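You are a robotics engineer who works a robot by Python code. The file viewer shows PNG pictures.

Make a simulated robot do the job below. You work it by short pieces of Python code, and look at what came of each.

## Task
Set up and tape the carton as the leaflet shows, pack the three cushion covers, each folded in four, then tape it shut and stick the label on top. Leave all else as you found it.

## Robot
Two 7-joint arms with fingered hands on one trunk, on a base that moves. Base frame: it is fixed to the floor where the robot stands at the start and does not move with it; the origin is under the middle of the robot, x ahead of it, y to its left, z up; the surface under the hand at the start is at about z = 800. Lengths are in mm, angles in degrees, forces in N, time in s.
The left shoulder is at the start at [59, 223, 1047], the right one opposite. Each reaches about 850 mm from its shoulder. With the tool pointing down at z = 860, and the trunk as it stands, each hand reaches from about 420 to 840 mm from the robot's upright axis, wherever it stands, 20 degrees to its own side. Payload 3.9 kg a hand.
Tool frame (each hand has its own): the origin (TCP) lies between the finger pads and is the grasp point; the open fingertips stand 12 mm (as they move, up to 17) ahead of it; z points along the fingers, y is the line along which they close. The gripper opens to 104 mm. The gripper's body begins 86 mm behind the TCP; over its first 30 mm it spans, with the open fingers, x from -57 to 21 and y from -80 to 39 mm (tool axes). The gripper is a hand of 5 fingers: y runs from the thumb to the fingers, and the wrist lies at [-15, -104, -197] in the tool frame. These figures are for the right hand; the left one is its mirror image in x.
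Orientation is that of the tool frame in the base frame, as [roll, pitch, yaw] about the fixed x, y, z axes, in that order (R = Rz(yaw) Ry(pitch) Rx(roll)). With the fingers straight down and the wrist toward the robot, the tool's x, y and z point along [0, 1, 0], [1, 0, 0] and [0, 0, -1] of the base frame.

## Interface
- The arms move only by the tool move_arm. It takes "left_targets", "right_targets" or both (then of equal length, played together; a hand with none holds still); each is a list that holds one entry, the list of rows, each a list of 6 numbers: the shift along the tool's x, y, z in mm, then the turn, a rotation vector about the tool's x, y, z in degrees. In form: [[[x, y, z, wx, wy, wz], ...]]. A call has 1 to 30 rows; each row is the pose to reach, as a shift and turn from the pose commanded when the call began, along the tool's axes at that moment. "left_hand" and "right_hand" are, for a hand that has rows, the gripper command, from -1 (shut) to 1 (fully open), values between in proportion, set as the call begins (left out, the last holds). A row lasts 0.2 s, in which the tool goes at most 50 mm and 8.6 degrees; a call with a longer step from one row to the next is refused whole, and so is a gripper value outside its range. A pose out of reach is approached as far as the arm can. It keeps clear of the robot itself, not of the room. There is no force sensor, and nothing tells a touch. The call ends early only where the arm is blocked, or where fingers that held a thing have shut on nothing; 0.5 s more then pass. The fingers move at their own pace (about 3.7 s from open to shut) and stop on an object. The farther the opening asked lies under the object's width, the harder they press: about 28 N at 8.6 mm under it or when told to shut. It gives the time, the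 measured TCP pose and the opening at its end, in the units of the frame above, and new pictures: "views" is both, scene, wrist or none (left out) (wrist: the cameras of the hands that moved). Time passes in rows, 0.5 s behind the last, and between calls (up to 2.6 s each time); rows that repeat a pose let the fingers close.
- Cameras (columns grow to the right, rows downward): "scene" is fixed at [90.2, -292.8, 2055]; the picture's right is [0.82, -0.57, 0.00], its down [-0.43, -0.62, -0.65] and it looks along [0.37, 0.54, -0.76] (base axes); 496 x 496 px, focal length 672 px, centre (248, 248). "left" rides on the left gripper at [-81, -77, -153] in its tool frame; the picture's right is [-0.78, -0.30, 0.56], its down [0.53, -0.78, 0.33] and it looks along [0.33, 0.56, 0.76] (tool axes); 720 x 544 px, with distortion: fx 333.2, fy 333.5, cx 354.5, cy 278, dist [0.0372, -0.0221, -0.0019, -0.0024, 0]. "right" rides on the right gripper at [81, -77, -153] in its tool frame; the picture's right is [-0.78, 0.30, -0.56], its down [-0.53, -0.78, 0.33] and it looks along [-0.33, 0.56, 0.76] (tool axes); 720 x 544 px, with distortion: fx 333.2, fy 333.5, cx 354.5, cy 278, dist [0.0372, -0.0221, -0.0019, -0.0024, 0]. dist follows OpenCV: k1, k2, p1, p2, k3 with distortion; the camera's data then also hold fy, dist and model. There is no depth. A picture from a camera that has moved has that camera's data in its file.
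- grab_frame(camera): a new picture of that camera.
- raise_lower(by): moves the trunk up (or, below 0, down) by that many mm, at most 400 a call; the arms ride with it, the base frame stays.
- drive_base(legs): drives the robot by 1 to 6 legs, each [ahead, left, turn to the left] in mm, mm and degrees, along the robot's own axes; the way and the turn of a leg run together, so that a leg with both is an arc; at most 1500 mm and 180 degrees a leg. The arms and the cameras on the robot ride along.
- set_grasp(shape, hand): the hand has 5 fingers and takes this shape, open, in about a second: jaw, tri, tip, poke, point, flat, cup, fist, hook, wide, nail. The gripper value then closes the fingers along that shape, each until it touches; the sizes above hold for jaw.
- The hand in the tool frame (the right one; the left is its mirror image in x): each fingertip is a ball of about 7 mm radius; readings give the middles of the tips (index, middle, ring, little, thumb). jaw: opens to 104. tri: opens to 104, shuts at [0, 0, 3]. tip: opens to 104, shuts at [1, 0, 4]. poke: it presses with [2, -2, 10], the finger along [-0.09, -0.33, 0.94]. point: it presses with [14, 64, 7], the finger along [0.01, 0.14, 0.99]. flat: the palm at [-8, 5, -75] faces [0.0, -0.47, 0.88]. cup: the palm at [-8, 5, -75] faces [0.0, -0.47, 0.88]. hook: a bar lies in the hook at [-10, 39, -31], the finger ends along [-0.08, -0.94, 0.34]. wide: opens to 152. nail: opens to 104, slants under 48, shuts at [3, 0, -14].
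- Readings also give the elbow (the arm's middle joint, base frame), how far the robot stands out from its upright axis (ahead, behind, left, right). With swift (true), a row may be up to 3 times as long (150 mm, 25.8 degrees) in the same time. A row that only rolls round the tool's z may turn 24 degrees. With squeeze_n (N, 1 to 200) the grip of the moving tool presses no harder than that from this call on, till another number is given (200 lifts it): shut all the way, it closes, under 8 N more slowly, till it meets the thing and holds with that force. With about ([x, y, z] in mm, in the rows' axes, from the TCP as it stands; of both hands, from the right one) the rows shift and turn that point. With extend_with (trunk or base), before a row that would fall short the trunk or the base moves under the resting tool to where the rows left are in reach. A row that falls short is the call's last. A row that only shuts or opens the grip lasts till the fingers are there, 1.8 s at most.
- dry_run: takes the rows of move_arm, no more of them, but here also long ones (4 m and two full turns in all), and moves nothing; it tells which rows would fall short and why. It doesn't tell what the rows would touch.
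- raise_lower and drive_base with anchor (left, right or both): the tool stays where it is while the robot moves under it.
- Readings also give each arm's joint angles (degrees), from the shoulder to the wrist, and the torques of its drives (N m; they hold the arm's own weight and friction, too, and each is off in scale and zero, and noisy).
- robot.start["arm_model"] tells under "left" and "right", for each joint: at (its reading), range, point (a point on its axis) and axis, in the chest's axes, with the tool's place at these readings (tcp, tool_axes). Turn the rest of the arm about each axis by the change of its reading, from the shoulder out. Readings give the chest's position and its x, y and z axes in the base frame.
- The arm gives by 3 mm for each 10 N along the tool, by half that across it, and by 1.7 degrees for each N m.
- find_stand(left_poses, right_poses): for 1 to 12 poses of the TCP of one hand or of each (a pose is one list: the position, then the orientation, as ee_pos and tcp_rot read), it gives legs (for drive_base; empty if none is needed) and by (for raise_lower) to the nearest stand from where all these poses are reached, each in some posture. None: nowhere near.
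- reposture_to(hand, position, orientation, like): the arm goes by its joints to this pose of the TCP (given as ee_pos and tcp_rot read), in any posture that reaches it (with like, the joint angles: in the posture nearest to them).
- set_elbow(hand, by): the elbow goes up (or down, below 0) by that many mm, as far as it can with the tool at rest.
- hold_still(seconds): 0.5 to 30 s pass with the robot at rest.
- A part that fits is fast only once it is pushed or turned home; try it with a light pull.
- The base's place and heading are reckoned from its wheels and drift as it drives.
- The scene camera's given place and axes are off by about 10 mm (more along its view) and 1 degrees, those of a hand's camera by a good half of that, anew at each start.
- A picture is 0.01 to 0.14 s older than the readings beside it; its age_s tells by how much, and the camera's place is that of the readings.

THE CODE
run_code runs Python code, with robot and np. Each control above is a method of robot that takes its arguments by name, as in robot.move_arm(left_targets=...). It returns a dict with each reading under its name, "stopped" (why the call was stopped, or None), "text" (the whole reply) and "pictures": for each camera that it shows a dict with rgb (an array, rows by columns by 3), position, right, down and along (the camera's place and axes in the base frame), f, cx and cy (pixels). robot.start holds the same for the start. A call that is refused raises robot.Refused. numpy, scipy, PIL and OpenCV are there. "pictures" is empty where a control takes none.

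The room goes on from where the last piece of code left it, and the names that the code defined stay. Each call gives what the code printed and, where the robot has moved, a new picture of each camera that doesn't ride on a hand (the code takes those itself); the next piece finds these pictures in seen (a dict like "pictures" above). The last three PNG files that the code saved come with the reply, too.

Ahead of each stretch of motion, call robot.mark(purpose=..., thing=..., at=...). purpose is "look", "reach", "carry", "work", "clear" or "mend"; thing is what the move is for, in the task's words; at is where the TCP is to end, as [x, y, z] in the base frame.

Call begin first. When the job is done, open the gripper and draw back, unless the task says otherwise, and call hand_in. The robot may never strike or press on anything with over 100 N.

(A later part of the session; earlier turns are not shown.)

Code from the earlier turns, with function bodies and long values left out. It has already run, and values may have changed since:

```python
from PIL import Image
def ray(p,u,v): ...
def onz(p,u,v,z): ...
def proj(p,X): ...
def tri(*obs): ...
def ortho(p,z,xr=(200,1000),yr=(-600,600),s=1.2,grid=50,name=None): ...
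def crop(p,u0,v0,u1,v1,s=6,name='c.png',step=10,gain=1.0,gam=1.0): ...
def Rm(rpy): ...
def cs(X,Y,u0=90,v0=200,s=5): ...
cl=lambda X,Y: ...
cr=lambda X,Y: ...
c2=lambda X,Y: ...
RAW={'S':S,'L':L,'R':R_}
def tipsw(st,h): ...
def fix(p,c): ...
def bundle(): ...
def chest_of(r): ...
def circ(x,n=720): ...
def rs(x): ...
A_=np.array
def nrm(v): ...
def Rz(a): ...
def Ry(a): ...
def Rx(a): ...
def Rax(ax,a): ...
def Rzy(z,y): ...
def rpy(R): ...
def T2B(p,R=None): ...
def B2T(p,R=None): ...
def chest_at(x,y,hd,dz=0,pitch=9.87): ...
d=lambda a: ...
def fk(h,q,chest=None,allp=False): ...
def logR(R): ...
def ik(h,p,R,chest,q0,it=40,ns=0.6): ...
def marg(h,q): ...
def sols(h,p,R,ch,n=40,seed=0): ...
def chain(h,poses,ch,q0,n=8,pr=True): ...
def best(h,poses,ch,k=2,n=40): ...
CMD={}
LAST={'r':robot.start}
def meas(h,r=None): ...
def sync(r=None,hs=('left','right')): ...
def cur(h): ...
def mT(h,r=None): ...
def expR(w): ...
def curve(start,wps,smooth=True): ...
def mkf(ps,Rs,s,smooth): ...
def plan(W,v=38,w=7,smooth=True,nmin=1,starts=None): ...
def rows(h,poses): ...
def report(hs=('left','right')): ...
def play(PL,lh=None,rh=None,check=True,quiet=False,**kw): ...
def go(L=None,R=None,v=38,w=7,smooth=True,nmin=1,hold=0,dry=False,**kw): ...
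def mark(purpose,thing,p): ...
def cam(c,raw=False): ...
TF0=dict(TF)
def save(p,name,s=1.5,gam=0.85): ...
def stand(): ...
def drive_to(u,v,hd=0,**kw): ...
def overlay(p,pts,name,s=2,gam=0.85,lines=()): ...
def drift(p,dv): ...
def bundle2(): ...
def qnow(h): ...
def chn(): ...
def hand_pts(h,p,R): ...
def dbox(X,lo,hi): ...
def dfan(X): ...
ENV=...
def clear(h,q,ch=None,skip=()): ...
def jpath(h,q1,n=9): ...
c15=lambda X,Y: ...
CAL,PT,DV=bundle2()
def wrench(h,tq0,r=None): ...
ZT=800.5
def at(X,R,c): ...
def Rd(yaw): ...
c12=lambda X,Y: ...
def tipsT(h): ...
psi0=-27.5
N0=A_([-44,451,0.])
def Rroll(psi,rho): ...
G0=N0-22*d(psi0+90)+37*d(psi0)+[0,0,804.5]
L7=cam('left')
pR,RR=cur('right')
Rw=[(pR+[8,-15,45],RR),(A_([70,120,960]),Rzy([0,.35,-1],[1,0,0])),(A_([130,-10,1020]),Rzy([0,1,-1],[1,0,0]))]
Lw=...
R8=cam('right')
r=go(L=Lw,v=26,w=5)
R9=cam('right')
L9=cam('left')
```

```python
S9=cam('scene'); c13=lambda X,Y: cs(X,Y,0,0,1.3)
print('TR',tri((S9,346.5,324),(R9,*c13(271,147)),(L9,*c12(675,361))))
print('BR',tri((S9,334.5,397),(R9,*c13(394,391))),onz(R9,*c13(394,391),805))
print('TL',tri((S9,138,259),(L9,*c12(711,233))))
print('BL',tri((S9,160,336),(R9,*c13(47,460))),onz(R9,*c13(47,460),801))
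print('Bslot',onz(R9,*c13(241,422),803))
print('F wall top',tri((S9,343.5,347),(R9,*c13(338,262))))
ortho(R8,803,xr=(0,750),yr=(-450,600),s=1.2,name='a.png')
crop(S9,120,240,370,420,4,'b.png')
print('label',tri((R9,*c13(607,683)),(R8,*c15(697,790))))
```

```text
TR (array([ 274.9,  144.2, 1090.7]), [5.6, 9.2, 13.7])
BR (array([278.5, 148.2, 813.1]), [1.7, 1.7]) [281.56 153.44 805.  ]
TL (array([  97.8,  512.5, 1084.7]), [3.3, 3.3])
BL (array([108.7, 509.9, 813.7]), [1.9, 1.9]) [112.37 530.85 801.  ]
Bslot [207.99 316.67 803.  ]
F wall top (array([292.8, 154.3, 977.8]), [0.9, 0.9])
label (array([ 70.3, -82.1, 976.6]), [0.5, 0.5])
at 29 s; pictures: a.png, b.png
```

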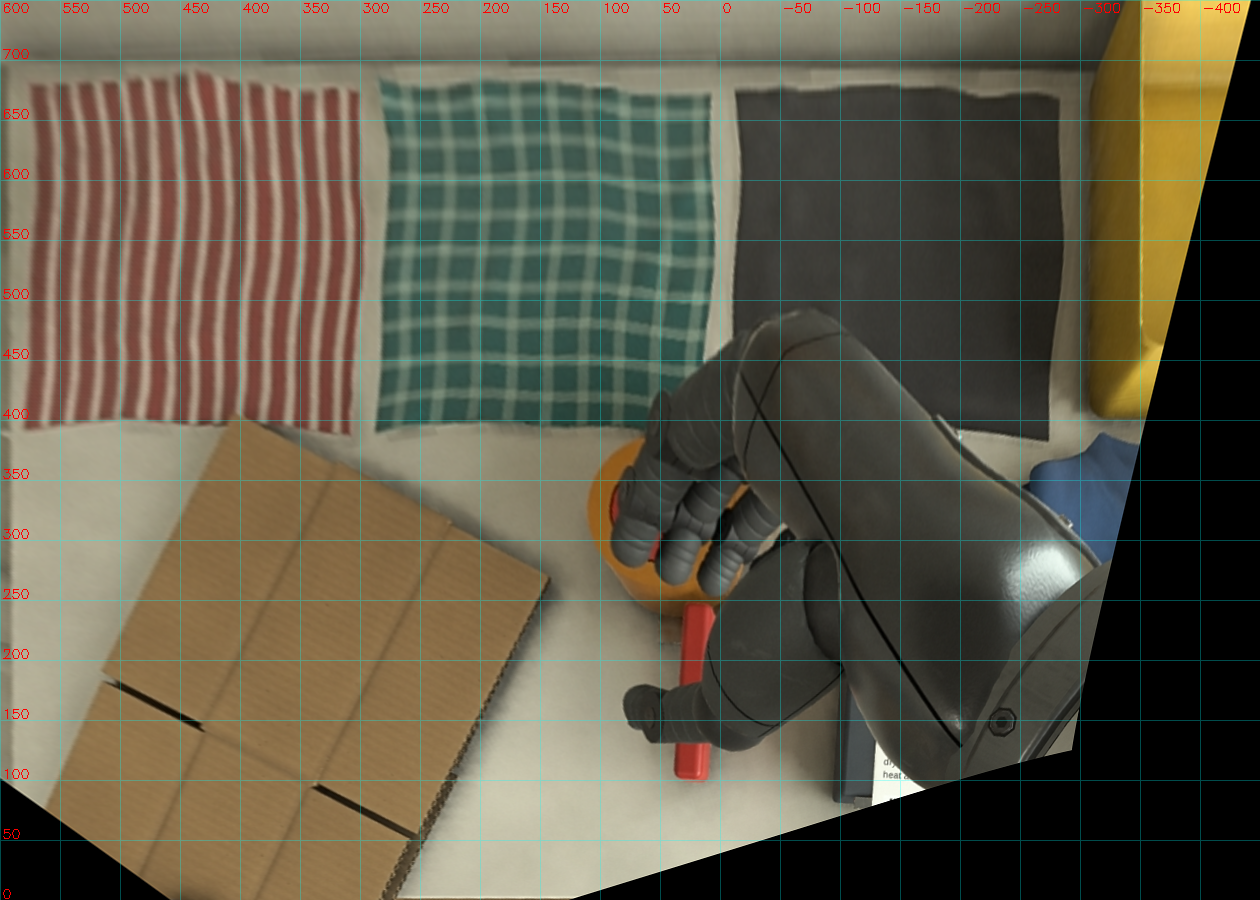

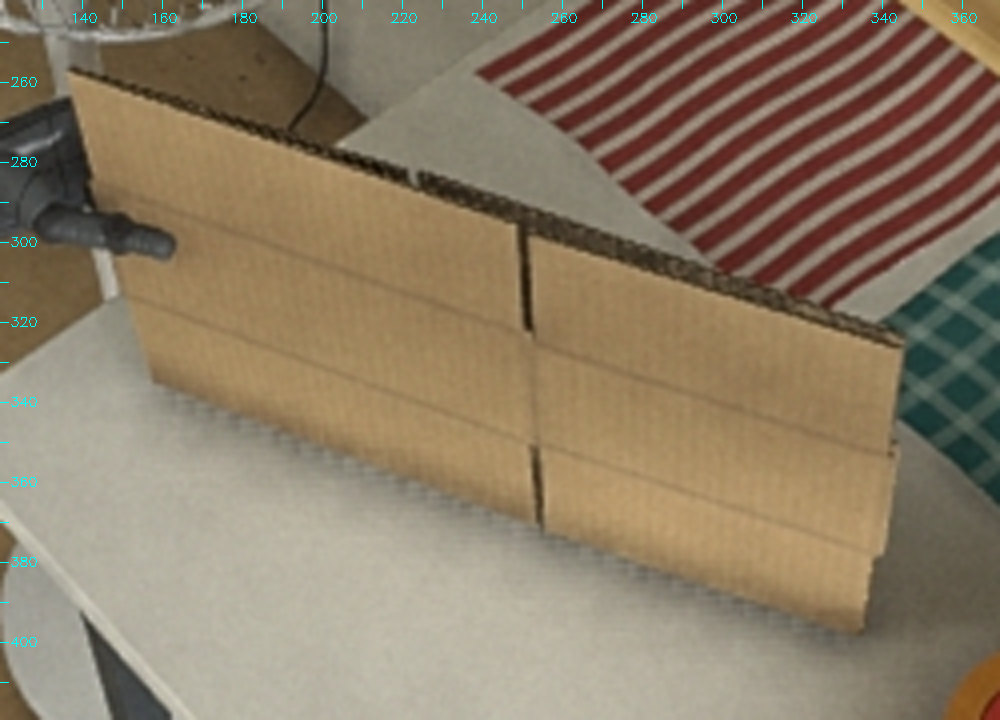

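```python
ENV['disp']=lambda X:dbox(X,[55,-230,ZT],[230,-90,895])
def Rside(h,psi,pitch=0):
    z=d(psi)*np.cos(np.radians(pitch))-A_([0,0,np.sin(np.radians(pitch))])
    return Rzy(z,d(psi+90) if h=='left' else d(psi-90))
F1=A_([203,111,952.])
Rw=[(F1+55*d(-82)+[0,0,10],Rside('right',98,10))]
go(R=Rw,dry=True); go(R=Rw+[(F1-77*d(-82)+[0,0,-10],Rside('right',98,10)),(F1-140*d(-82)+[0,0,-10],Rside('right',98,10))],dry=True)
q,_,_=chain('right',[T2B(*Rw[0])],chn(),qnow('right')); print(clear('right',q))
for q in best('right',[T2B(*Rw[0]),T2B(F1-77*d(-82)+[0,0,-10],Rside('right',98,10)),T2B(F1-140*d(-82)+[0,0,-10],Rside('right',98,10))],chn(),3)[:3]: print(clear('right',q))
```

```text
7 rows: every row is in reach
right fingertips at the last pose, as now bent (base frame): [[558.0, 99.0, 967.0], [559.0, 96.0, 950.0], [561.0, 91.0, 935.0], [568.0, 77.0, 921.0], [505.0, 82.0, 961.0]]
12 rows: every row is in reach
right fingertips at the last pose, as now bent (base frame): [[506.0, 287.0, 947.0], [507.0, 284.0, 931.0], [508.0, 279.0, 915.0], [515.0, 264.0, 902.0], [452.0, 270.0, 942.0]]
right [211.  57. 962.] err 0.0 marg 0 q [  70.   48.  -40.   57.  -45.   65. -172.] elb [-165. -125.  943.] wr [ 135. -153.  981.]
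(array([210.65,  56.54, 962.  ]), {'table': (110, 'fore'), 'shelf': (181, 'kn1'), 'fan': (545, 'tip0'), 'leg': (493, 'tip4'), 'gun': (56, 'tip3'), 'disp': (27, 'fore')})
-- 0 43
right [211.  57. 962.] err 0.0 marg 41 q [ 63.  38. -15.  57. 113. -74.  15.] elb [-152.  -91.  906.] wr [ 135. -153.  981.]
right [192. 187. 942.] err 0.0 marg 43 q [ 53.  32. -18.  79. 103. -58.  28.] elb [-165.  -60.  855.] wr [116. -22. 962.]
right [184. 250. 942.] err 0.0 marg 51 q [ 52.  28. -22.  85.  95. -53.  35.] elb [-160.  -38.  843.] wr [108.  40. 962.]
-- 0 26
right [211.  57. 962.] err 0.0 marg 27 q [ 62.  27.   8.  57.  90. -86.  17.] elb [-130.  -42.  884.] wr [ 135. -153.  982.]
right [192. 187. 942.] err 0.0 marg 30 q [ 51.  18.   1.  79.  85. -73.  29.] elb [-153.    5.  825.] wr [116. -22. 962.]
right [184. 250. 942.] err 0.0 marg 38 q [ 49.  15.  -5.  85.  80. -67.  35.] elb [-156.   26.  813.] wr [108.  40. 962.]
-- 0 9
right [211.  57. 962.] err 0.0 marg 9 q [  62.   28.    5.   57.  -87.   85. -163.] elb [-133.  -49.  885.] wr [ 135. -153.  981.]
right [192. 187. 942.] err 0.0 marg 11 q [  51.   21.   -3.   79.  -92.   71. -151.] elb [-156.   -8.  829.] wr [116. -22. 961.]
right [184. 250. 942.] err 0.0 marg 22 q [  50.   19.  -10.   85.  -95.   63. -145.] elb [-158.    5.  820.] wr [108.  40. 961.]
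(array([210.65,  56.54, 962.  ]), {'table': (89, 'fore'), 'shelf': (181, 'kn1'), 'fan': (545, 'tip0'), 'leg': (493, 'tip4'), 'gun': (56, 'tip3'), 'disp': (18, 'fore')})
(array([210.65,  56.54, 962.  ]), {'table': (59, 'fore'), 'shelf': (181, 'kn1'), 'fan': (545, 'tip0'), 'leg': (493, 'tip4'), 'gun': (56, 'tip3'), 'disp': (0, 'fore')})
(array([210.62,  56.54, 961.98]), {'table': (60, 'fore'), 'shelf': (181, 'kn1'), 'fan': (545, 'tip0'), 'leg': (493, 'tip4'), 'gun': (56, 'tip3'), 'disp': (1, 'fore')})
at 29 s; pictures: scene
```

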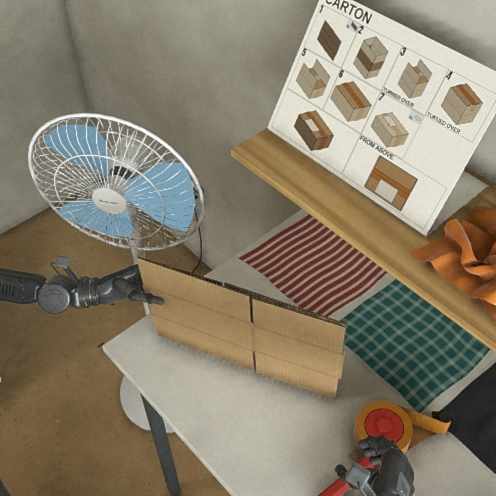

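```python
def chT(u,v,hd=0,dz=0,pitch=9.87):
    b=T2B([u,v,0]); return chest_at(b[0],b[1],hd+7.7,dz,pitch)
seq=[T2B(*Rw[0]),T2B(F1-77*d(-82)+[0,0,-10],Rside('right',98,10)),T2B(F1-140*d(-82)+[0,0,-10],Rside('right',98,10))]
for dz in (100,):
    c=chT(-434,334,0,dz); q,_=ik('right',*CMD['right'],c,qnow('right')); q,_,_=chain('right',seq,c,q)
def Rgun(e,psi=0):
    gx=Rz(psi)@A_([np.cos(np.radians(e)),0,-np.sin(np.radians(e))]); gy=Rz(psi)@A_([np.sin(np.radians(e)),0,np.cos(np.radians(e))])
    return np.stack([gx,gy,np.cross(gx,gy)],1)
TG=np.diag([1,-1,-1.]); tg=A_([-250,18,0.])
def gunT(pr,e,psi=0): G=Rgun(e,psi); return (A_(pr)+G@tg,G@TG)
for stand_,dz in (((-434,380),100),):
    c=chT(*stand_,0,dz)
    best('right',[T2B([140,10,830],Rzy([0,0,-1],[0,-1,0])),T2B([140,10,1000],Rzy([0,.5,-1],[0,-1,0])),T2B(*gunT([250,300,1100],30)),T2B(*gunT([270,300,950],100)),T2B(*gunT([240,300,1005],45)),T2B(*gunT([30,300,1005],45)),T2B(*gunT([10,300,940],-30))],c,3)
```

```text
right [211.  57. 962.] err 35.7 marg 0 q [  54.   20.   21.   49. -101.   89. -172.] elb [-147.   -5.  942.] wr [ 118. -151.  960.]
right [192. 187. 942.] err 21.7 marg 0 q [  45.   16.    2.   69.  -92.   72. -167.] elb [-177.   22.  900.] wr [116. -22. 961.]
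right [184. 250. 942.] err 0.0 marg 6 q [  42.   14.   -6.   76.  -93.   63. -162.] elb [-187.   35.  889.] wr [108.  40. 961.]
-- 153 0
right [140.  10. 830.] err 0.0 marg 4 q [  85.   42.  -87.   78. -129.  103.  -54.] elb [-126.  -46. 1081.] wr [ 125.  114. 1027.]
right [ 140.   10. 1000.] err 0.0 marg 12 q [108.  52. -88.  75. -97. 103. -68.] elb [-157.  -86. 1176.] wr [ 125.   15. 1223.]
right [  42.  300. 1241.] err 0.0 marg 6 q [116.  46. -79.  83. -27.  86. -24.] elb [-141.  -62. 1217.] wr [  82.  103. 1338.]
right [ 331.  300. 1193.] err 152.8 marg 0 q [103.  19. -95.  29.  10. 102.  11.] elb [ -59.   69. 1165.] wr [ 242.  101. 1173.]
right [  76.  300. 1195.] err 122.8 marg 0 q [ 121.   40. -102.   72.  -11.   90.  -31.] elb [-126.  -37. 1237.] wr [ 139.  103. 1279.]
right [-134.  300. 1195.] err 0.0 marg 21 q [127.  67. -94. 123. -13.  69. -14.] elb [-244. -136. 1210.] wr [ -71.  103. 1279.]
right [-216.  300.  831.] err 26.0 marg 0 q [   1.   75.  -57.  139. -162.   10.  -28.] elb [-379. -153. 1043.] wr [-281.  103.  913.]
-- 153 0
right [140.  10. 830.] err 0.0 marg 20 q [ 102.   39. -117.   78. -111.   90.  -47.] elb [-109.  -35. 1149.] wr [ 125.  114. 1027.]
right [ 140.   10. 1000.] err 0.0 marg 18 q [ 117.   51. -103.   75.  -90.   97.  -68.] elb [-161.  -84. 1205.] wr [ 125.   15. 1223.]
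right [  42.  300. 1241.] err 0.0 marg 10 q [121.  46. -87.  83. -23.  85. -28.] elb [-149.  -64. 1234.] wr [  82.  103. 1338.]
right [ 331.  300. 1193.] err 152.8 marg 0 q [103.  19. -95.  29.  10. 102.  11.] elb [ -59.   69. 1165.] wr [ 242.  101. 1173.]
right [  76.  300. 1195.] err 122.8 marg 0 q [ 121.   40. -102.   72.  -11.   90.  -31.] elb [-126.  -37. 1237.] wr [ 139.  103. 1279.]
right [-134.  300. 1195.] err 0.0 marg 21 q [127.  67. -94. 123. -13.  69. -14.] elb [-244. -136. 1210.] wr [ -71.  103. 1279.]
right [-216.  300.  831.] err 26.0 marg 0 q [   1.   75.  -57.  139. -162.   10.  -28.] elb [-379. -153. 1043.] wr [-281.  103.  913.]
-- 174 0
right [140.  10. 830.] err 0.0 marg 3 q [  74.   40.  -69.   78.   39. -109.  119.] elb [-136.  -40. 1039.] wr [ 125.  114. 1027.]
right [ 140.   10. 1000.] err 0.0 marg 6 q [  98.   51.  -72.   75.   74. -109.  110.] elb [-151.  -82. 1145.] wr [ 125.   15. 1223.]
right [  42.  300. 1241.] err 0.0 marg 1 q [111.  45. -71.  83. 148. -88. 159.] elb [-133.  -58. 1198.] wr [  82.  103. 1339.]
right [ 331.  300. 1193.] err 173.7 marg 0 q [ 101.   18.  -70.   27.  164. -103.  172.] elb [ -56.   78. 1159.] wr [ 242.  101. 1206.]
right [  76.  300. 1195.] err 138.1 marg 0 q [106.  40. -75.  72. 153. -94. 161.] elb [-111.  -35. 1179.] wr [ 139.  103. 1279.]
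right [-134.  300. 1195.] err 0.0 marg 0 q [113.  67. -78. 123. 163. -71. 172.] elb [-232. -135. 1184.] wr [ -71.  103. 1279.]
right [-216.  300.  831.] err 26.0 marg 0 q [  7.  76. -63. 139.   8.  -9. 163.] elb [-370. -154. 1047.] wr [-281.  103.  914.]
at 29 s; pictures: none, as the robot has not moved
```

```python
def toT(raw,c):
    q=fix(raw,CAL[c]); M=np.stack([q['right'],q['down'],q['along']],1)
    pos,M=TF0['R'].T@(q['position']-TF0['o']),TF0['R'].T@M
    q['position']=pos; q['right'],q['down'],q['along']=M.T; return q
R1=toT(RAW['R'],'right')
a=crop(R1,390,380,530,530,5,None,gam=0.6); b=crop(R9,440,394,580,544,5,None,gam=0.6); c=crop(L9,420,394,600,544,5,None,gam=0.6)
Image.fromarray(np.hstack([a,b,c])).resize((1725,562)).save('a.png')
print(tri((R1,*c2(922,890)),(R9,*c13(668,668))))
print(R9['position'],R8['position'])
```

```text
(array([  93.1, -120.3,  879.9]), [0.9, 0.9])
[  55.54  -64.6  1187.46] [  55.06  -65.94 1187.97]
at 29 s; pictures: a.png
```

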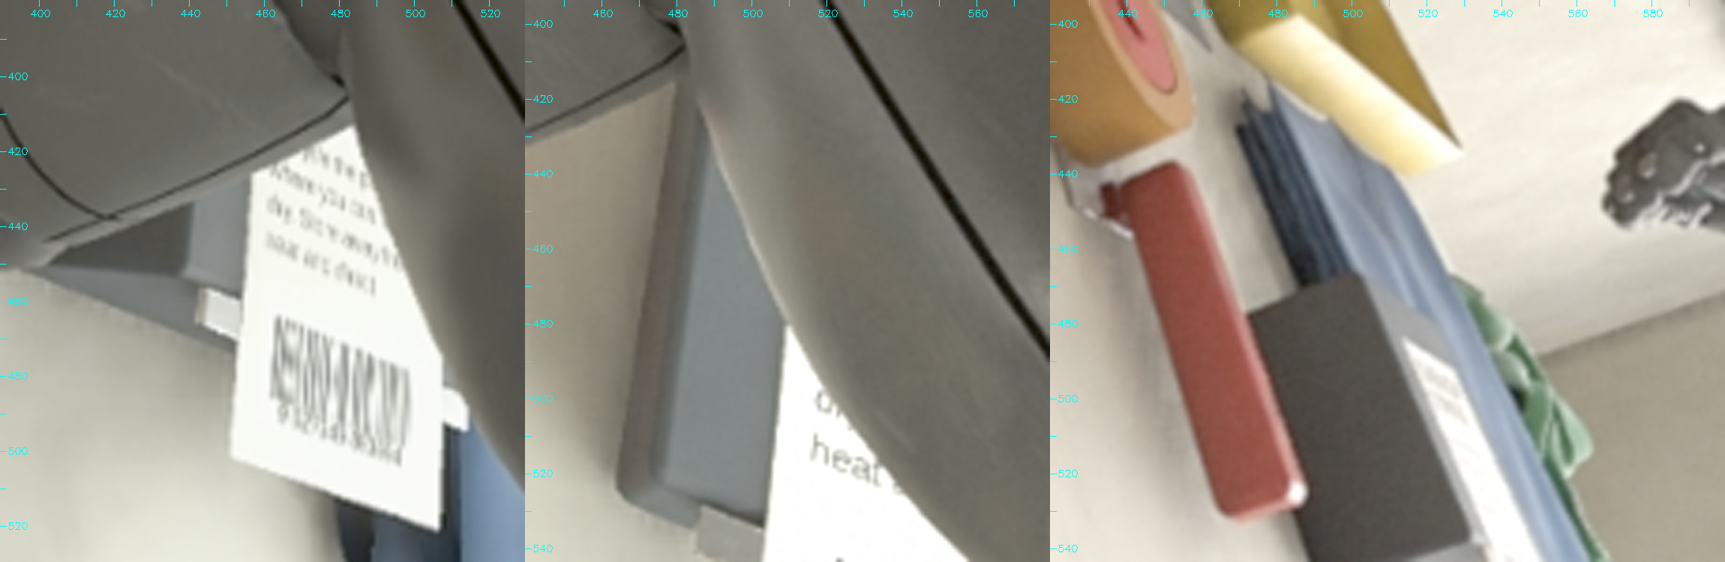

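```python
ENV['disp']=lambda X:dbox(X,[45,-230,ZT],[210,-90,882])
mark('reach','carton',F1+45*d(-82))
r=go(L=(A_([150,488,964.5]),Rroll(-92,90)),R=(F1+45*d(-82)+[0,0,10],Rside('right',98,22)),v=24,w=4.5,rh=0.0)
print(clear('right',qnow('right')),B2T(r['right_elbow']))
R10=cam('right'); L10=cam('left'); S10=cam('scene'); save(R10,'a.png',1.3); save(L10,'b.png',1.2)
```

```text
L p [149.8 486.6 965.1] dp [-0.2 -1.4  0.6] dr [-0.1 -0.   0.3] w 0.0 q [ 103.   60. -112.   94.   42.   28.  135.] tq [13.9 -0.2  7.7  0.2  0.3  1.   0. ]
R p [209.4  68.1 961.5] dp [ 0.1  1.6 -0.5] dr [-0.   0.2 -0.3] w 50.2 q [  80.   53.  -58.   63.  -44.   59. -172.] tq [12.8  3.3  7.3  2.1  0.7 -0.4 -0.1]
(array([208.76,  65.4 , 961.46]), {'table': (117, 'tip3'), 'shelf': (174, 'kn1'), 'fan': (534, 'tip0'), 'leg': (483, 'tip4'), 'gun': (59, 'tip3'), 'disp': (78, 'palm')}) [-171.61 -142.29  986.  ]
at 32 s; pictures: scene, a.png, b.png
```

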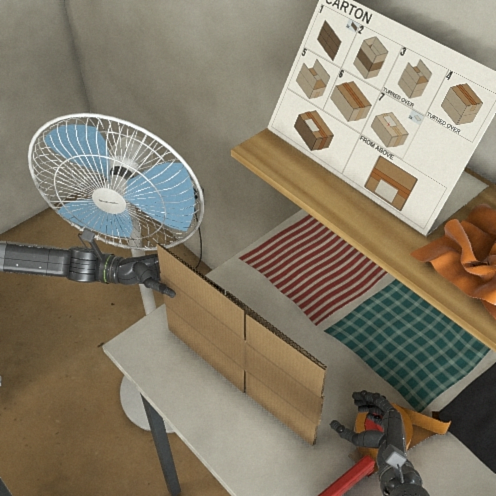

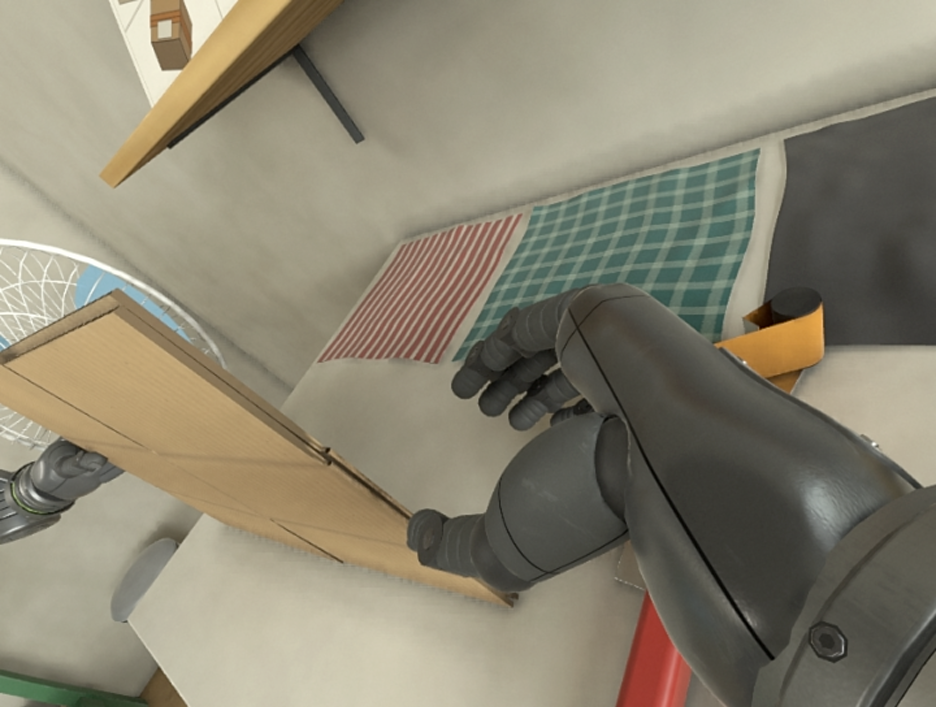

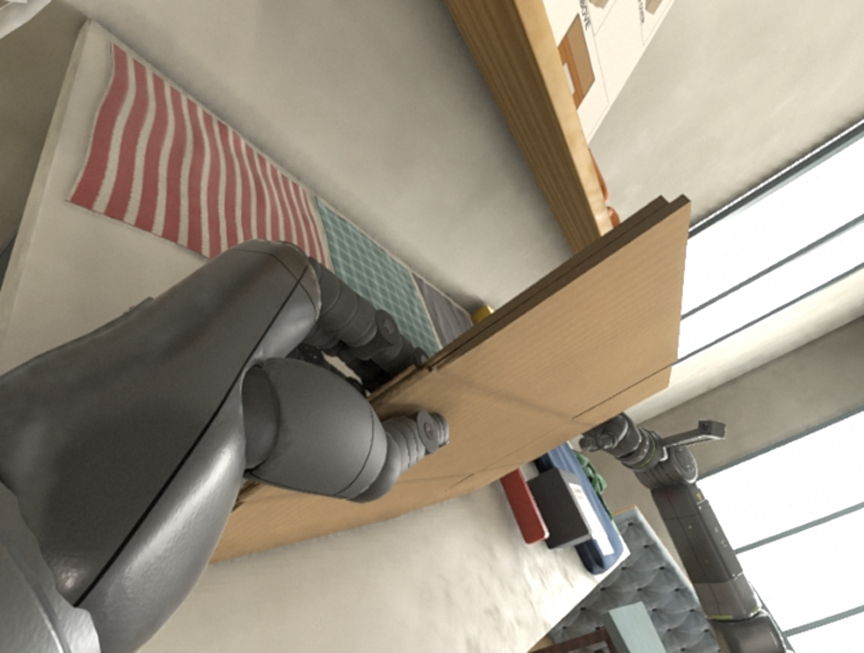

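```python
print('TR',tri((S10,325,370),(R10,*c13(114,308)),(L10,*c12(669,385))))
print('BR',tri((S10,313,443),(R10,*c13(513,607))),onz(R10,*c13(513,607),805))
print('Fw',tri((S10,321,393),(R10,*c13(330,460))))
print('TL',tri((S10,159,247),(L10,*c12(691,202))))
crop(R10,540,200,660,310,8,'a.png',gam=0.6)
```

```text
TR (array([ 183.7,  104.3, 1081.3]), [0.8, 0.4, 0.4])
BR (array([175.5, 106. , 815. ]), [0.6, 0.6]) [175.96 111.23 805.  ]
Fw (array([186.5, 110.7, 989. ]), [1.8, 1.8])
TL (array([ 146.2,  509.6, 1086.1]), [4.6, 4.6])
at 32 s; pictures: a.png
```

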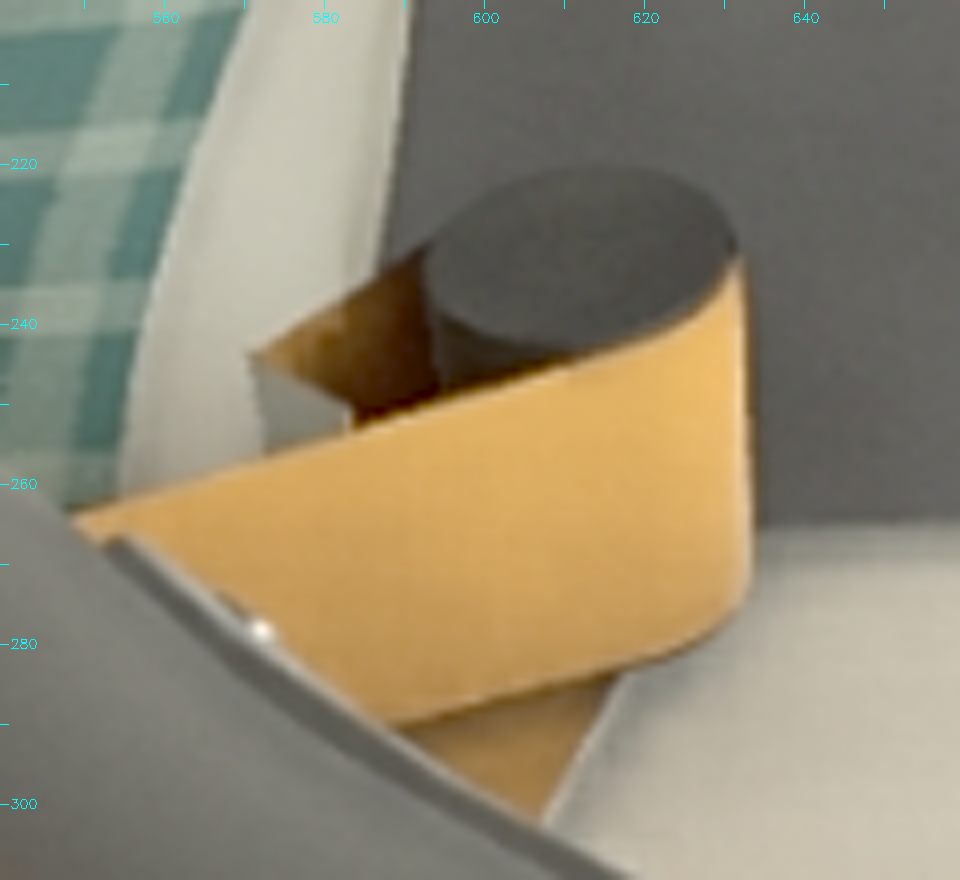

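```python
sync(hs=['right'])
ps=-84.6; Fp=A_([186,107,0.]); Nn=A_([147,522,0.])
def RF(s,z=935,pitch=15): return (Fp-s*d(ps)+[0,0,z],Rside('right',ps+180,pitch))
def LN(s,z=964.5): return (Nn+s*d(ps)+[0,0,z],Rside('left',ps,0))
mark('reach','carton',RF(60)[0])
go(R=[RF(-20,955,20),RF(20,942,17),RF(58)],v=20,w=4)
tqR=A_(LAST['r']['right_joint torques'])
print(clear('right',qnow('right')))
go(L=[LN(37)],lh=-0.2,hold=2,w=3)
go(L=[LN(66)],v=15)
tqL=A_(LAST['r']['left_joint torques'])
R11=cam('right'); L11=cam('left'); save(R11,'a.png',1.2); save(L11,'b.png',1.2)
```

```text
R p [180.1 165.8 935.3] dp [-0.4  1.   0.3] dr [-0.2 -0.2  0.2] w 50.3 q [  68.   54.  -56.   84.  -47.   38. -163.] tq [12.2  3.7  8.2  1.4  0.6 -0.5 -0.1]
(array([179.89, 163.47, 936.12]), {'table': (89, 'tip3'), 'shelf': (220, 'kn1'), 'fan': (447, 'tip0'), 'leg': (378, 'tip4'), 'gun': (44, 'kn2'), 'disp': (39, 'fore')})
L p [149.9 484.3 965.6] dp [-0.5 -0.9  1.1] dr [-0.1  0.1 -0.2] w 41.2 q [  95.   63. -101.  101.   52.   17.  121.] tq [13.   0.9  7.6  0.5  0.   1.1 -0.1]
L p [153.2 455.6 965. ] dp [ 0.  -0.7  0.5] dr [-0.1  0.1 -0.2] w 42.4 q [ 89.  60. -93. 102.  58.  12. 114.] tq [13.6  1.9  7.6  0.9 -0.1  1.3 -0.1]
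at 37 s; pictures: scene, a.png, b.png
```

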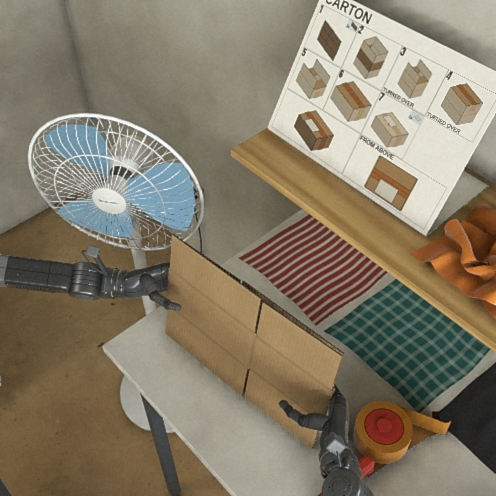

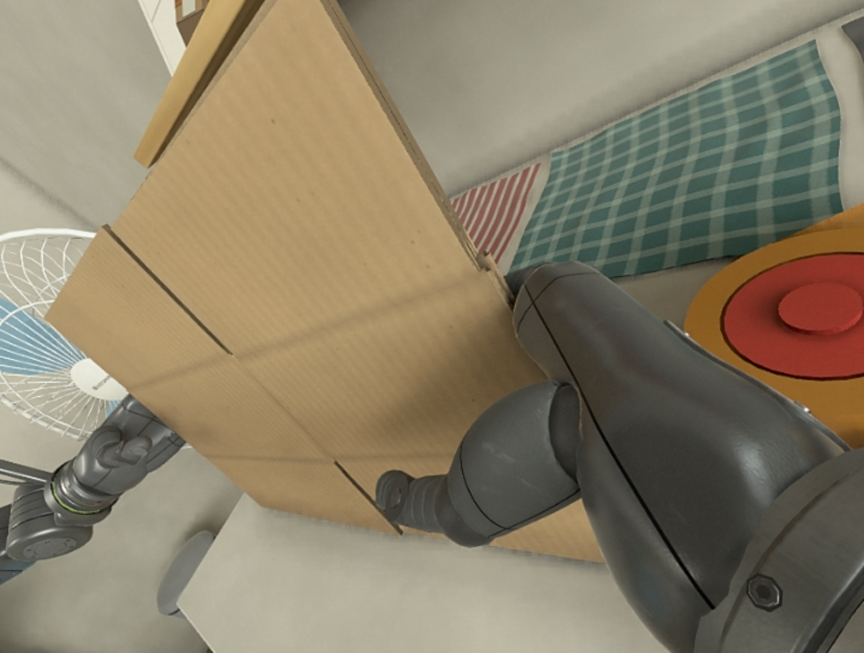

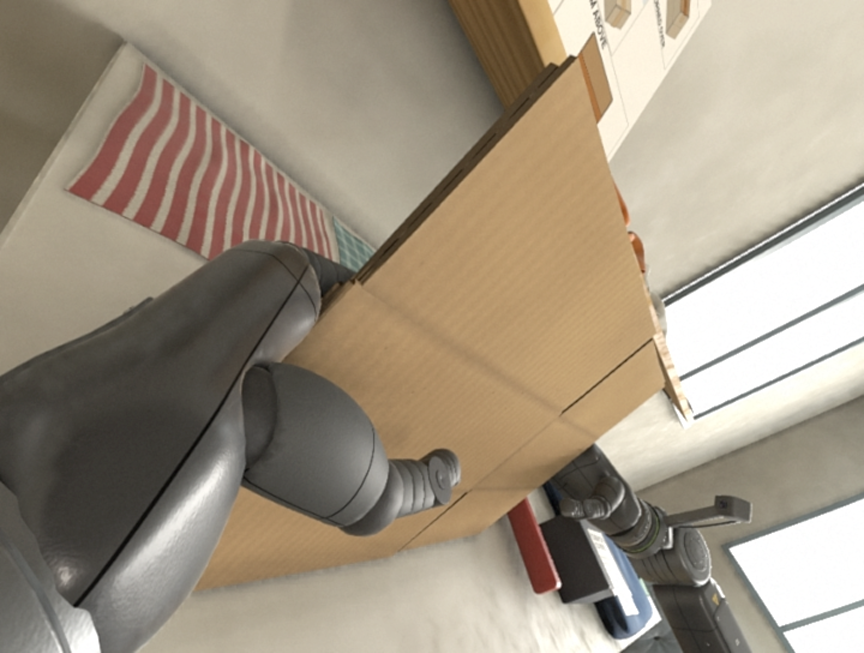

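```python
off=A_([-9,0,0])
def sh(P,o): return (P[0]+o,P[1])
mark('work','carton',LN(130)[0])
go(L=sh(LN(73),off),R=sh(RF(66),off),v=5)
print(wrench('left',tqL),wrench('right',tqR))
go(L=sh(LN(77),off),R=sh(RF(70),off),v=4)
print(wrench('left',tqL),wrench('right',tqR))
R11=cam('right'); L11=cam('left'); save(R11,'a.png',1); save(L11,'b.png',1)
```

```text
L p [144.9 449.4 965.3] dp [0.1 0.1 0.8] dr [-0.1  0.1 -0.1] w 42.2 q [ 86.  60. -89. 104.  60.  10. 110.] tq [12.5  1.   8.   1.3 -0.   1.3 -0.1]
R p [170.6 172.2 935.5] dp [-0.2 -0.5  0.5] dr [-0.2 -0.2  0.1] w 50.3 q [  68.   55.  -56.   87.  -48.   36. -162.] tq [11.8  2.5  7.6  3.4  0.5 -0.4 -0.1]
[-0.3  1.8  0.6] [ 2.7 -2.3  0.1]
L p [145.8 448.2 965. ] dp [0.5 2.9 0.5] dr [-0.1  0.2  0.2] w 42.2 q [ 84.  60. -87. 104.  61.   9. 108.] tq [12.1 -2.1  7.5  2.9 -0.3  1.3 -0.2]
R p [170.3 173.6 935.8] dp [-0.1 -3.   0.8] dr [ 0.3 -0.1  0. ] w 50.3 q [  68.   55.  -56.   87.  -48.   35. -161.] tq [11.4  0.9  7.   4.9  0.7  0.5 -0.2]
[-1.4  7.8  1.5] [ 5.1 -5.   0.2]
at 39 s; pictures: scene, a.png, b.png
```

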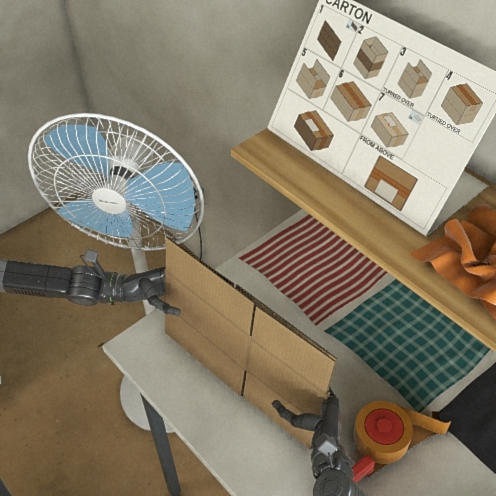

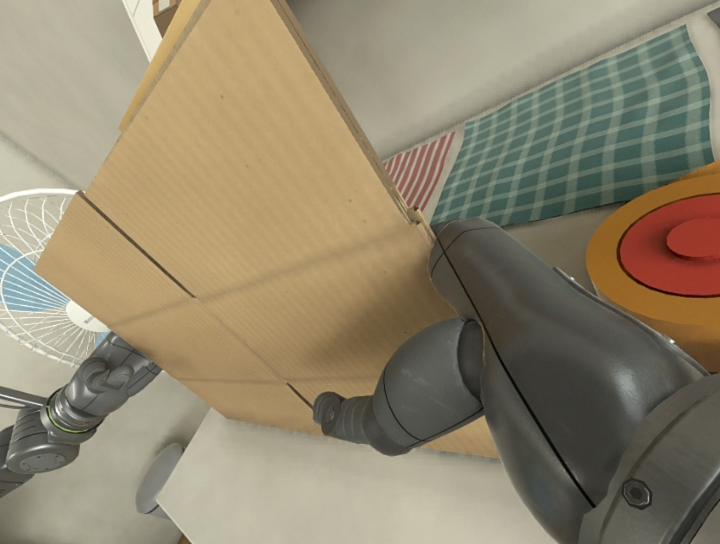

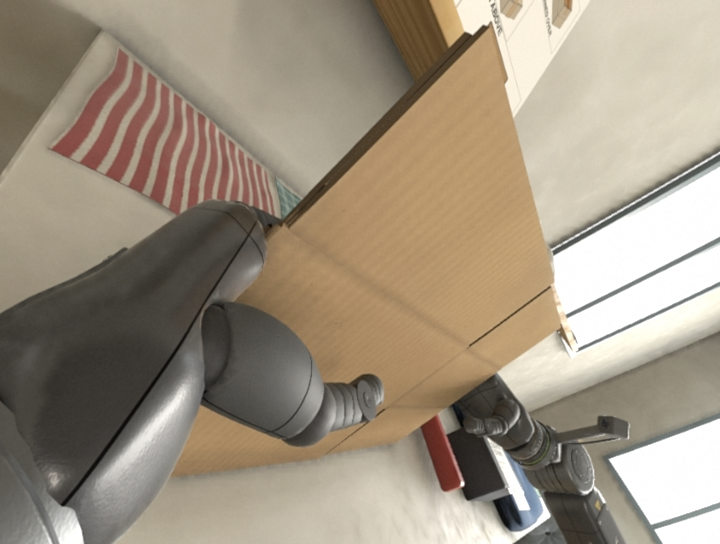

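```python
go(L=sh(LN(80),off),R=sh(RF(73),off),v=1,lh=0.8,rh=0.8,hold=2)
print(wrench('left',tqL),wrench('right',tqR))
R11=cam('right'); L11=cam('left'); save(R11,'a.png',1); save(L11,'b.png',1)
```

```text
L p [146.7 448.  964.8] dp [1.2 5.6 0.3] dr [-0.1  0.1  0.5] w 93.2 q [ 83.  60. -86. 104.  62.   8. 108.] tq [12.5 -3.9  7.3  4.8 -0.4  1.3 -0.3]
R p [171.3 174.6 936.4] dp [ 1.2 -5.1  1.4] dr [ 0.5 -0.1 -0.3] w 93.7 q [  68.   55.  -56.   88.  -48.   35. -161.] tq [11.6 -1.   6.7  6.4  0.6  0.9 -0.3]
[ 0.3 11.1  1. ] [ 5.9 -8.6 -0.1]
at 41 s; pictures: scene, a.png, b.png
```

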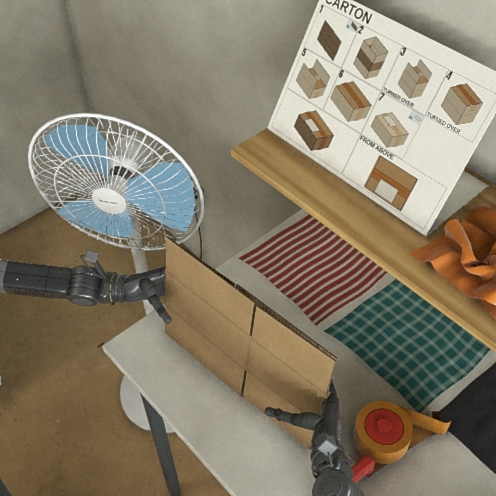

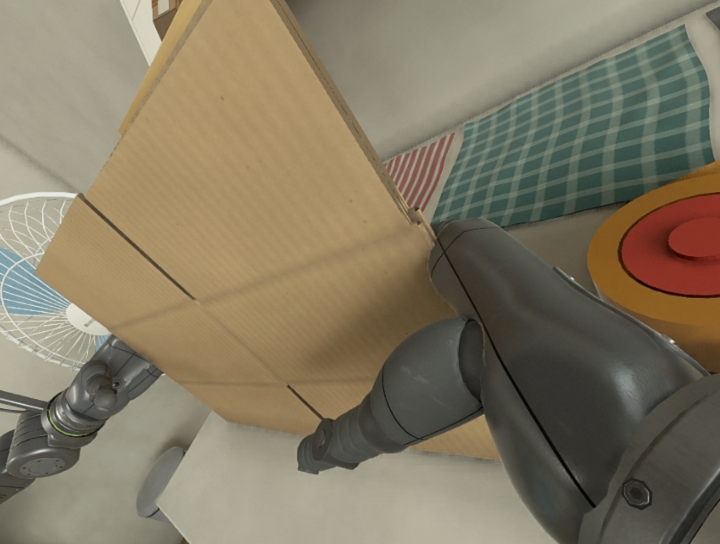

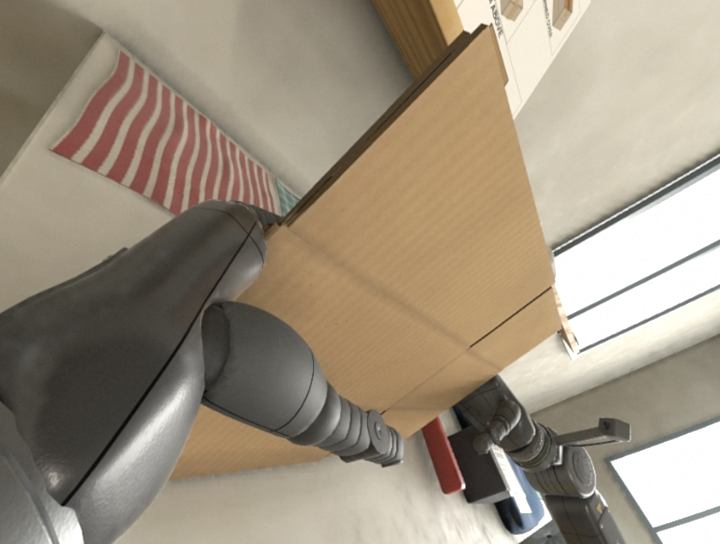

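```python
def camavg(c,n=5):
    p=cam(c); p['rgb']=np.mean([p['rgb']]+[cam(c,True)['rgb'] for i in range(n-1)],axis=0).astype(np.uint8); return p
S11=camavg('scene')
a=crop(S10,150,235,340,385,5,None,gam=0.7); b=crop(S11,155,230,345,380,5,None,gam=0.7)
Image.fromarray(np.hstack([a,b])).save('a.png')
crop(R11,360,160,480,280,7,'b.png',gam=0.7)
```

```text
at 41 s; pictures: a.png, b.png
```

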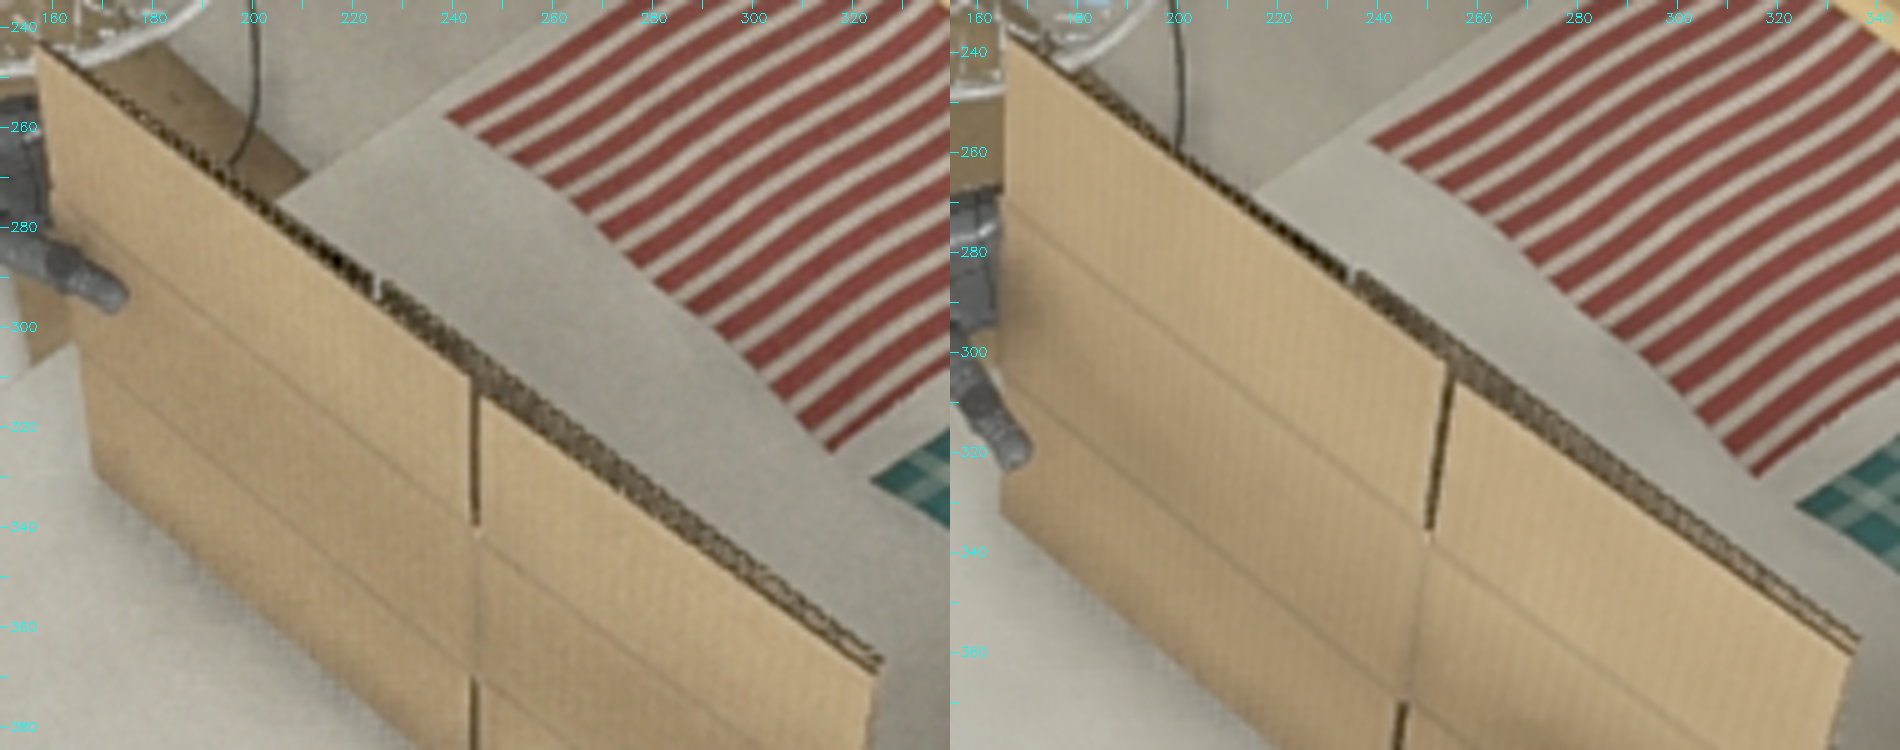

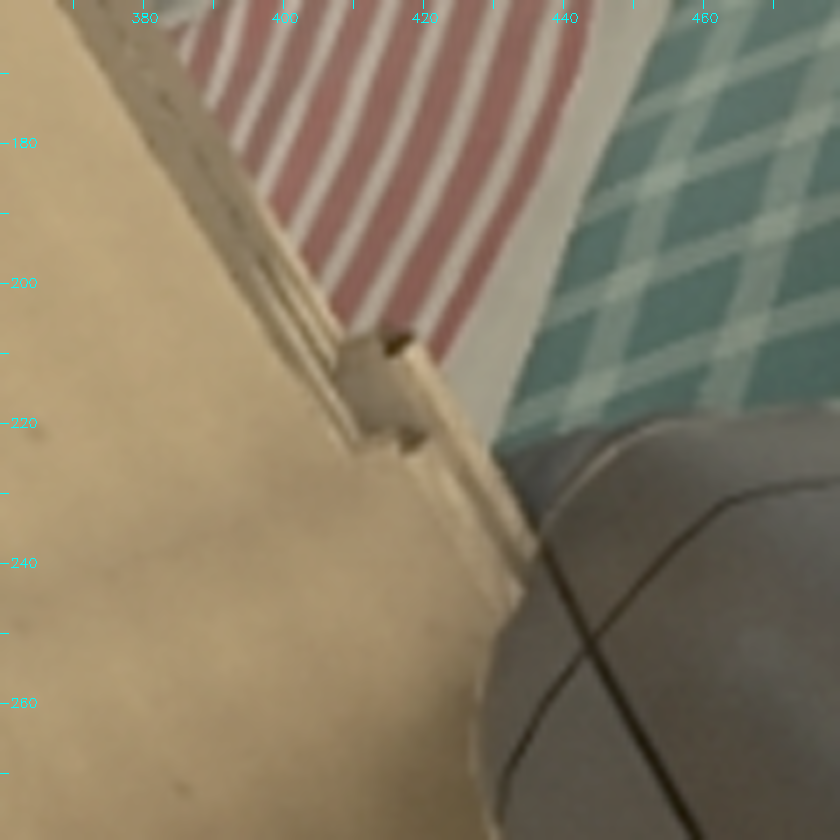

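```python
go(L=sh(LN(84),off),R=sh(RF(77),off),v=2)
print(wrench('left',tqL),wrench('right',tqR))
S12=camavg('scene',3); R12=cam('right')
print(np.abs(R12['rgb'].astype(int)-R11['rgb'])[:300,:400].mean())
a=crop(S11,155,230,345,380,4,None,gam=0.7); b=crop(S12,155,230,345,380,4,None,gam=0.7)
Image.fromarray(np.hstack([a,b])).save('a.png')
```

```text
L p [148.2 447.2 965.3] dp [2.2 8.8 0.8] dr [-0.2  0.2  0.8] w 93.2 q [ 82.  60. -84. 104.  62.   8. 107.] tq [12.7 -6.4  7.5  6.8 -0.5  1.4 -0.4]
R p [172.6 175.  936.4] dp [ 2.8 -8.7  1.4] dr [ 0.7 -0.1 -0.8] w 93.8 q [  67.   55.  -56.   88.  -48.   34. -161.] tq [11.7 -3.5  6.2  9.   0.7  1.5 -0.5]
[ 1.1 15.7  0.3] [  8.6 -13.2  -0.8]
5.34895
at 42 s; pictures: scene, a.png
```

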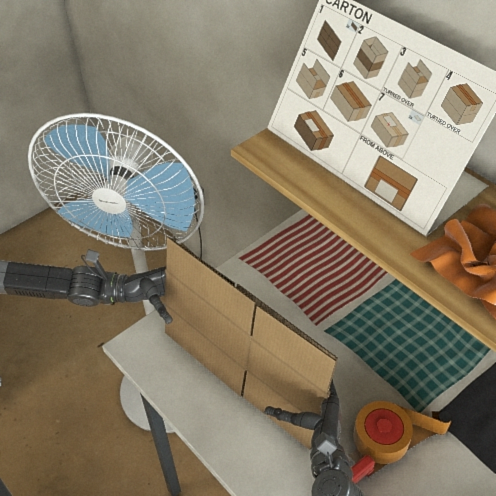

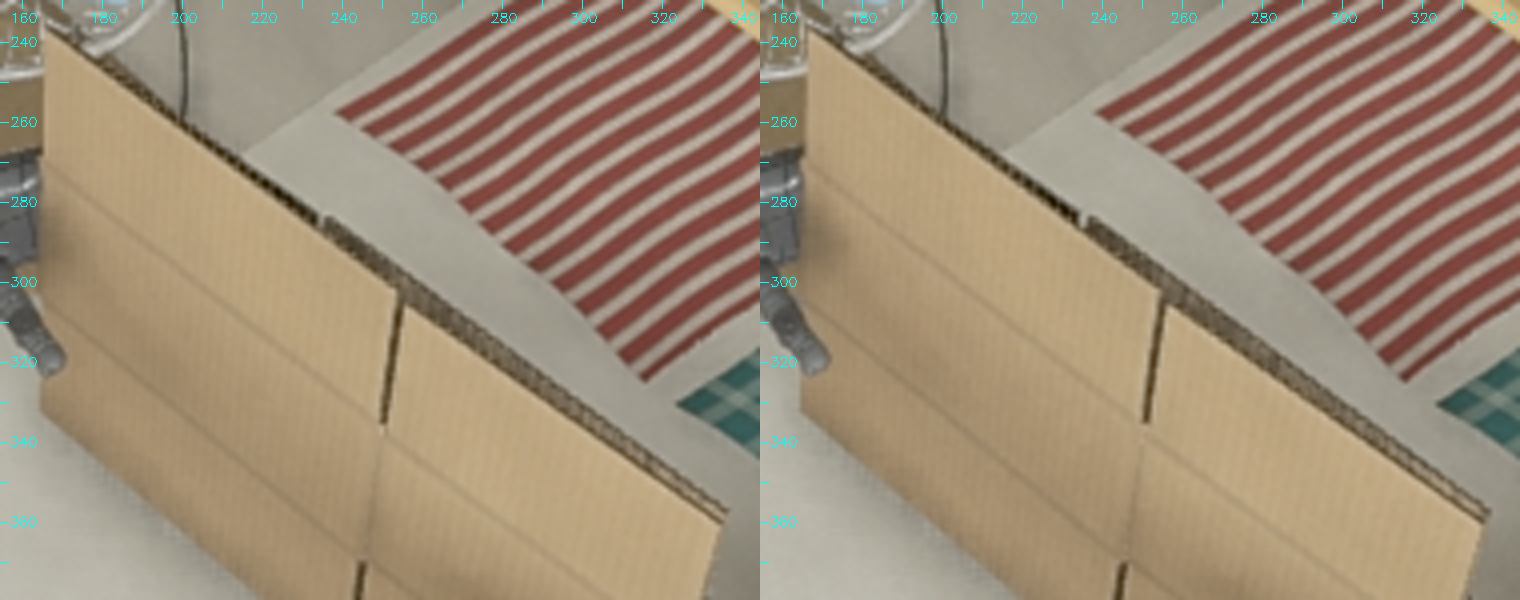

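```python
off=A_([-9,0,0])
go(L=[sh(LN(84),off+[0,0,-2]),sh(LN(84),off+[-16,-1.5,-2.5])],R=[sh(RF(77),off+[0,0,-2]),sh(RF(77),off+[-16,-1.5,-2.5])],v=4,smooth=False)
print(wrench('left',tqL),wrench('right',tqR))
S12=camavg('scene',3); R12=cam('right')
crop(S12,135,230,365,470,4,'a.png',gam=0.7); save(R12,'b.png',1)
```

```text
L p [131.8 445.8 964.2] dp [1.9 8.9 2.2] dr [ 0.1 -0.2  0.8] w 93.2 q [ 76.  61. -77. 108.  64.   5. 102.] tq [10.9 -5.4  4.5  6.6 -0.5  0.8 -0.2]
R p [156.2 173.8 935.1] dp [ 2.4 -8.3  2.6] dr [ 0.4 -0.3 -0.8] w 93.8 q [  66.   57.  -56.   92.  -48.   32. -160.] tq [ 9.8 -2.2  4.8  8.8  0.4  1.7 -0.2]
[ 3.8 14.2  4.2] [ 10.6 -11.2   2.1]
at 43 s; pictures: scene, a.png, b.png
```

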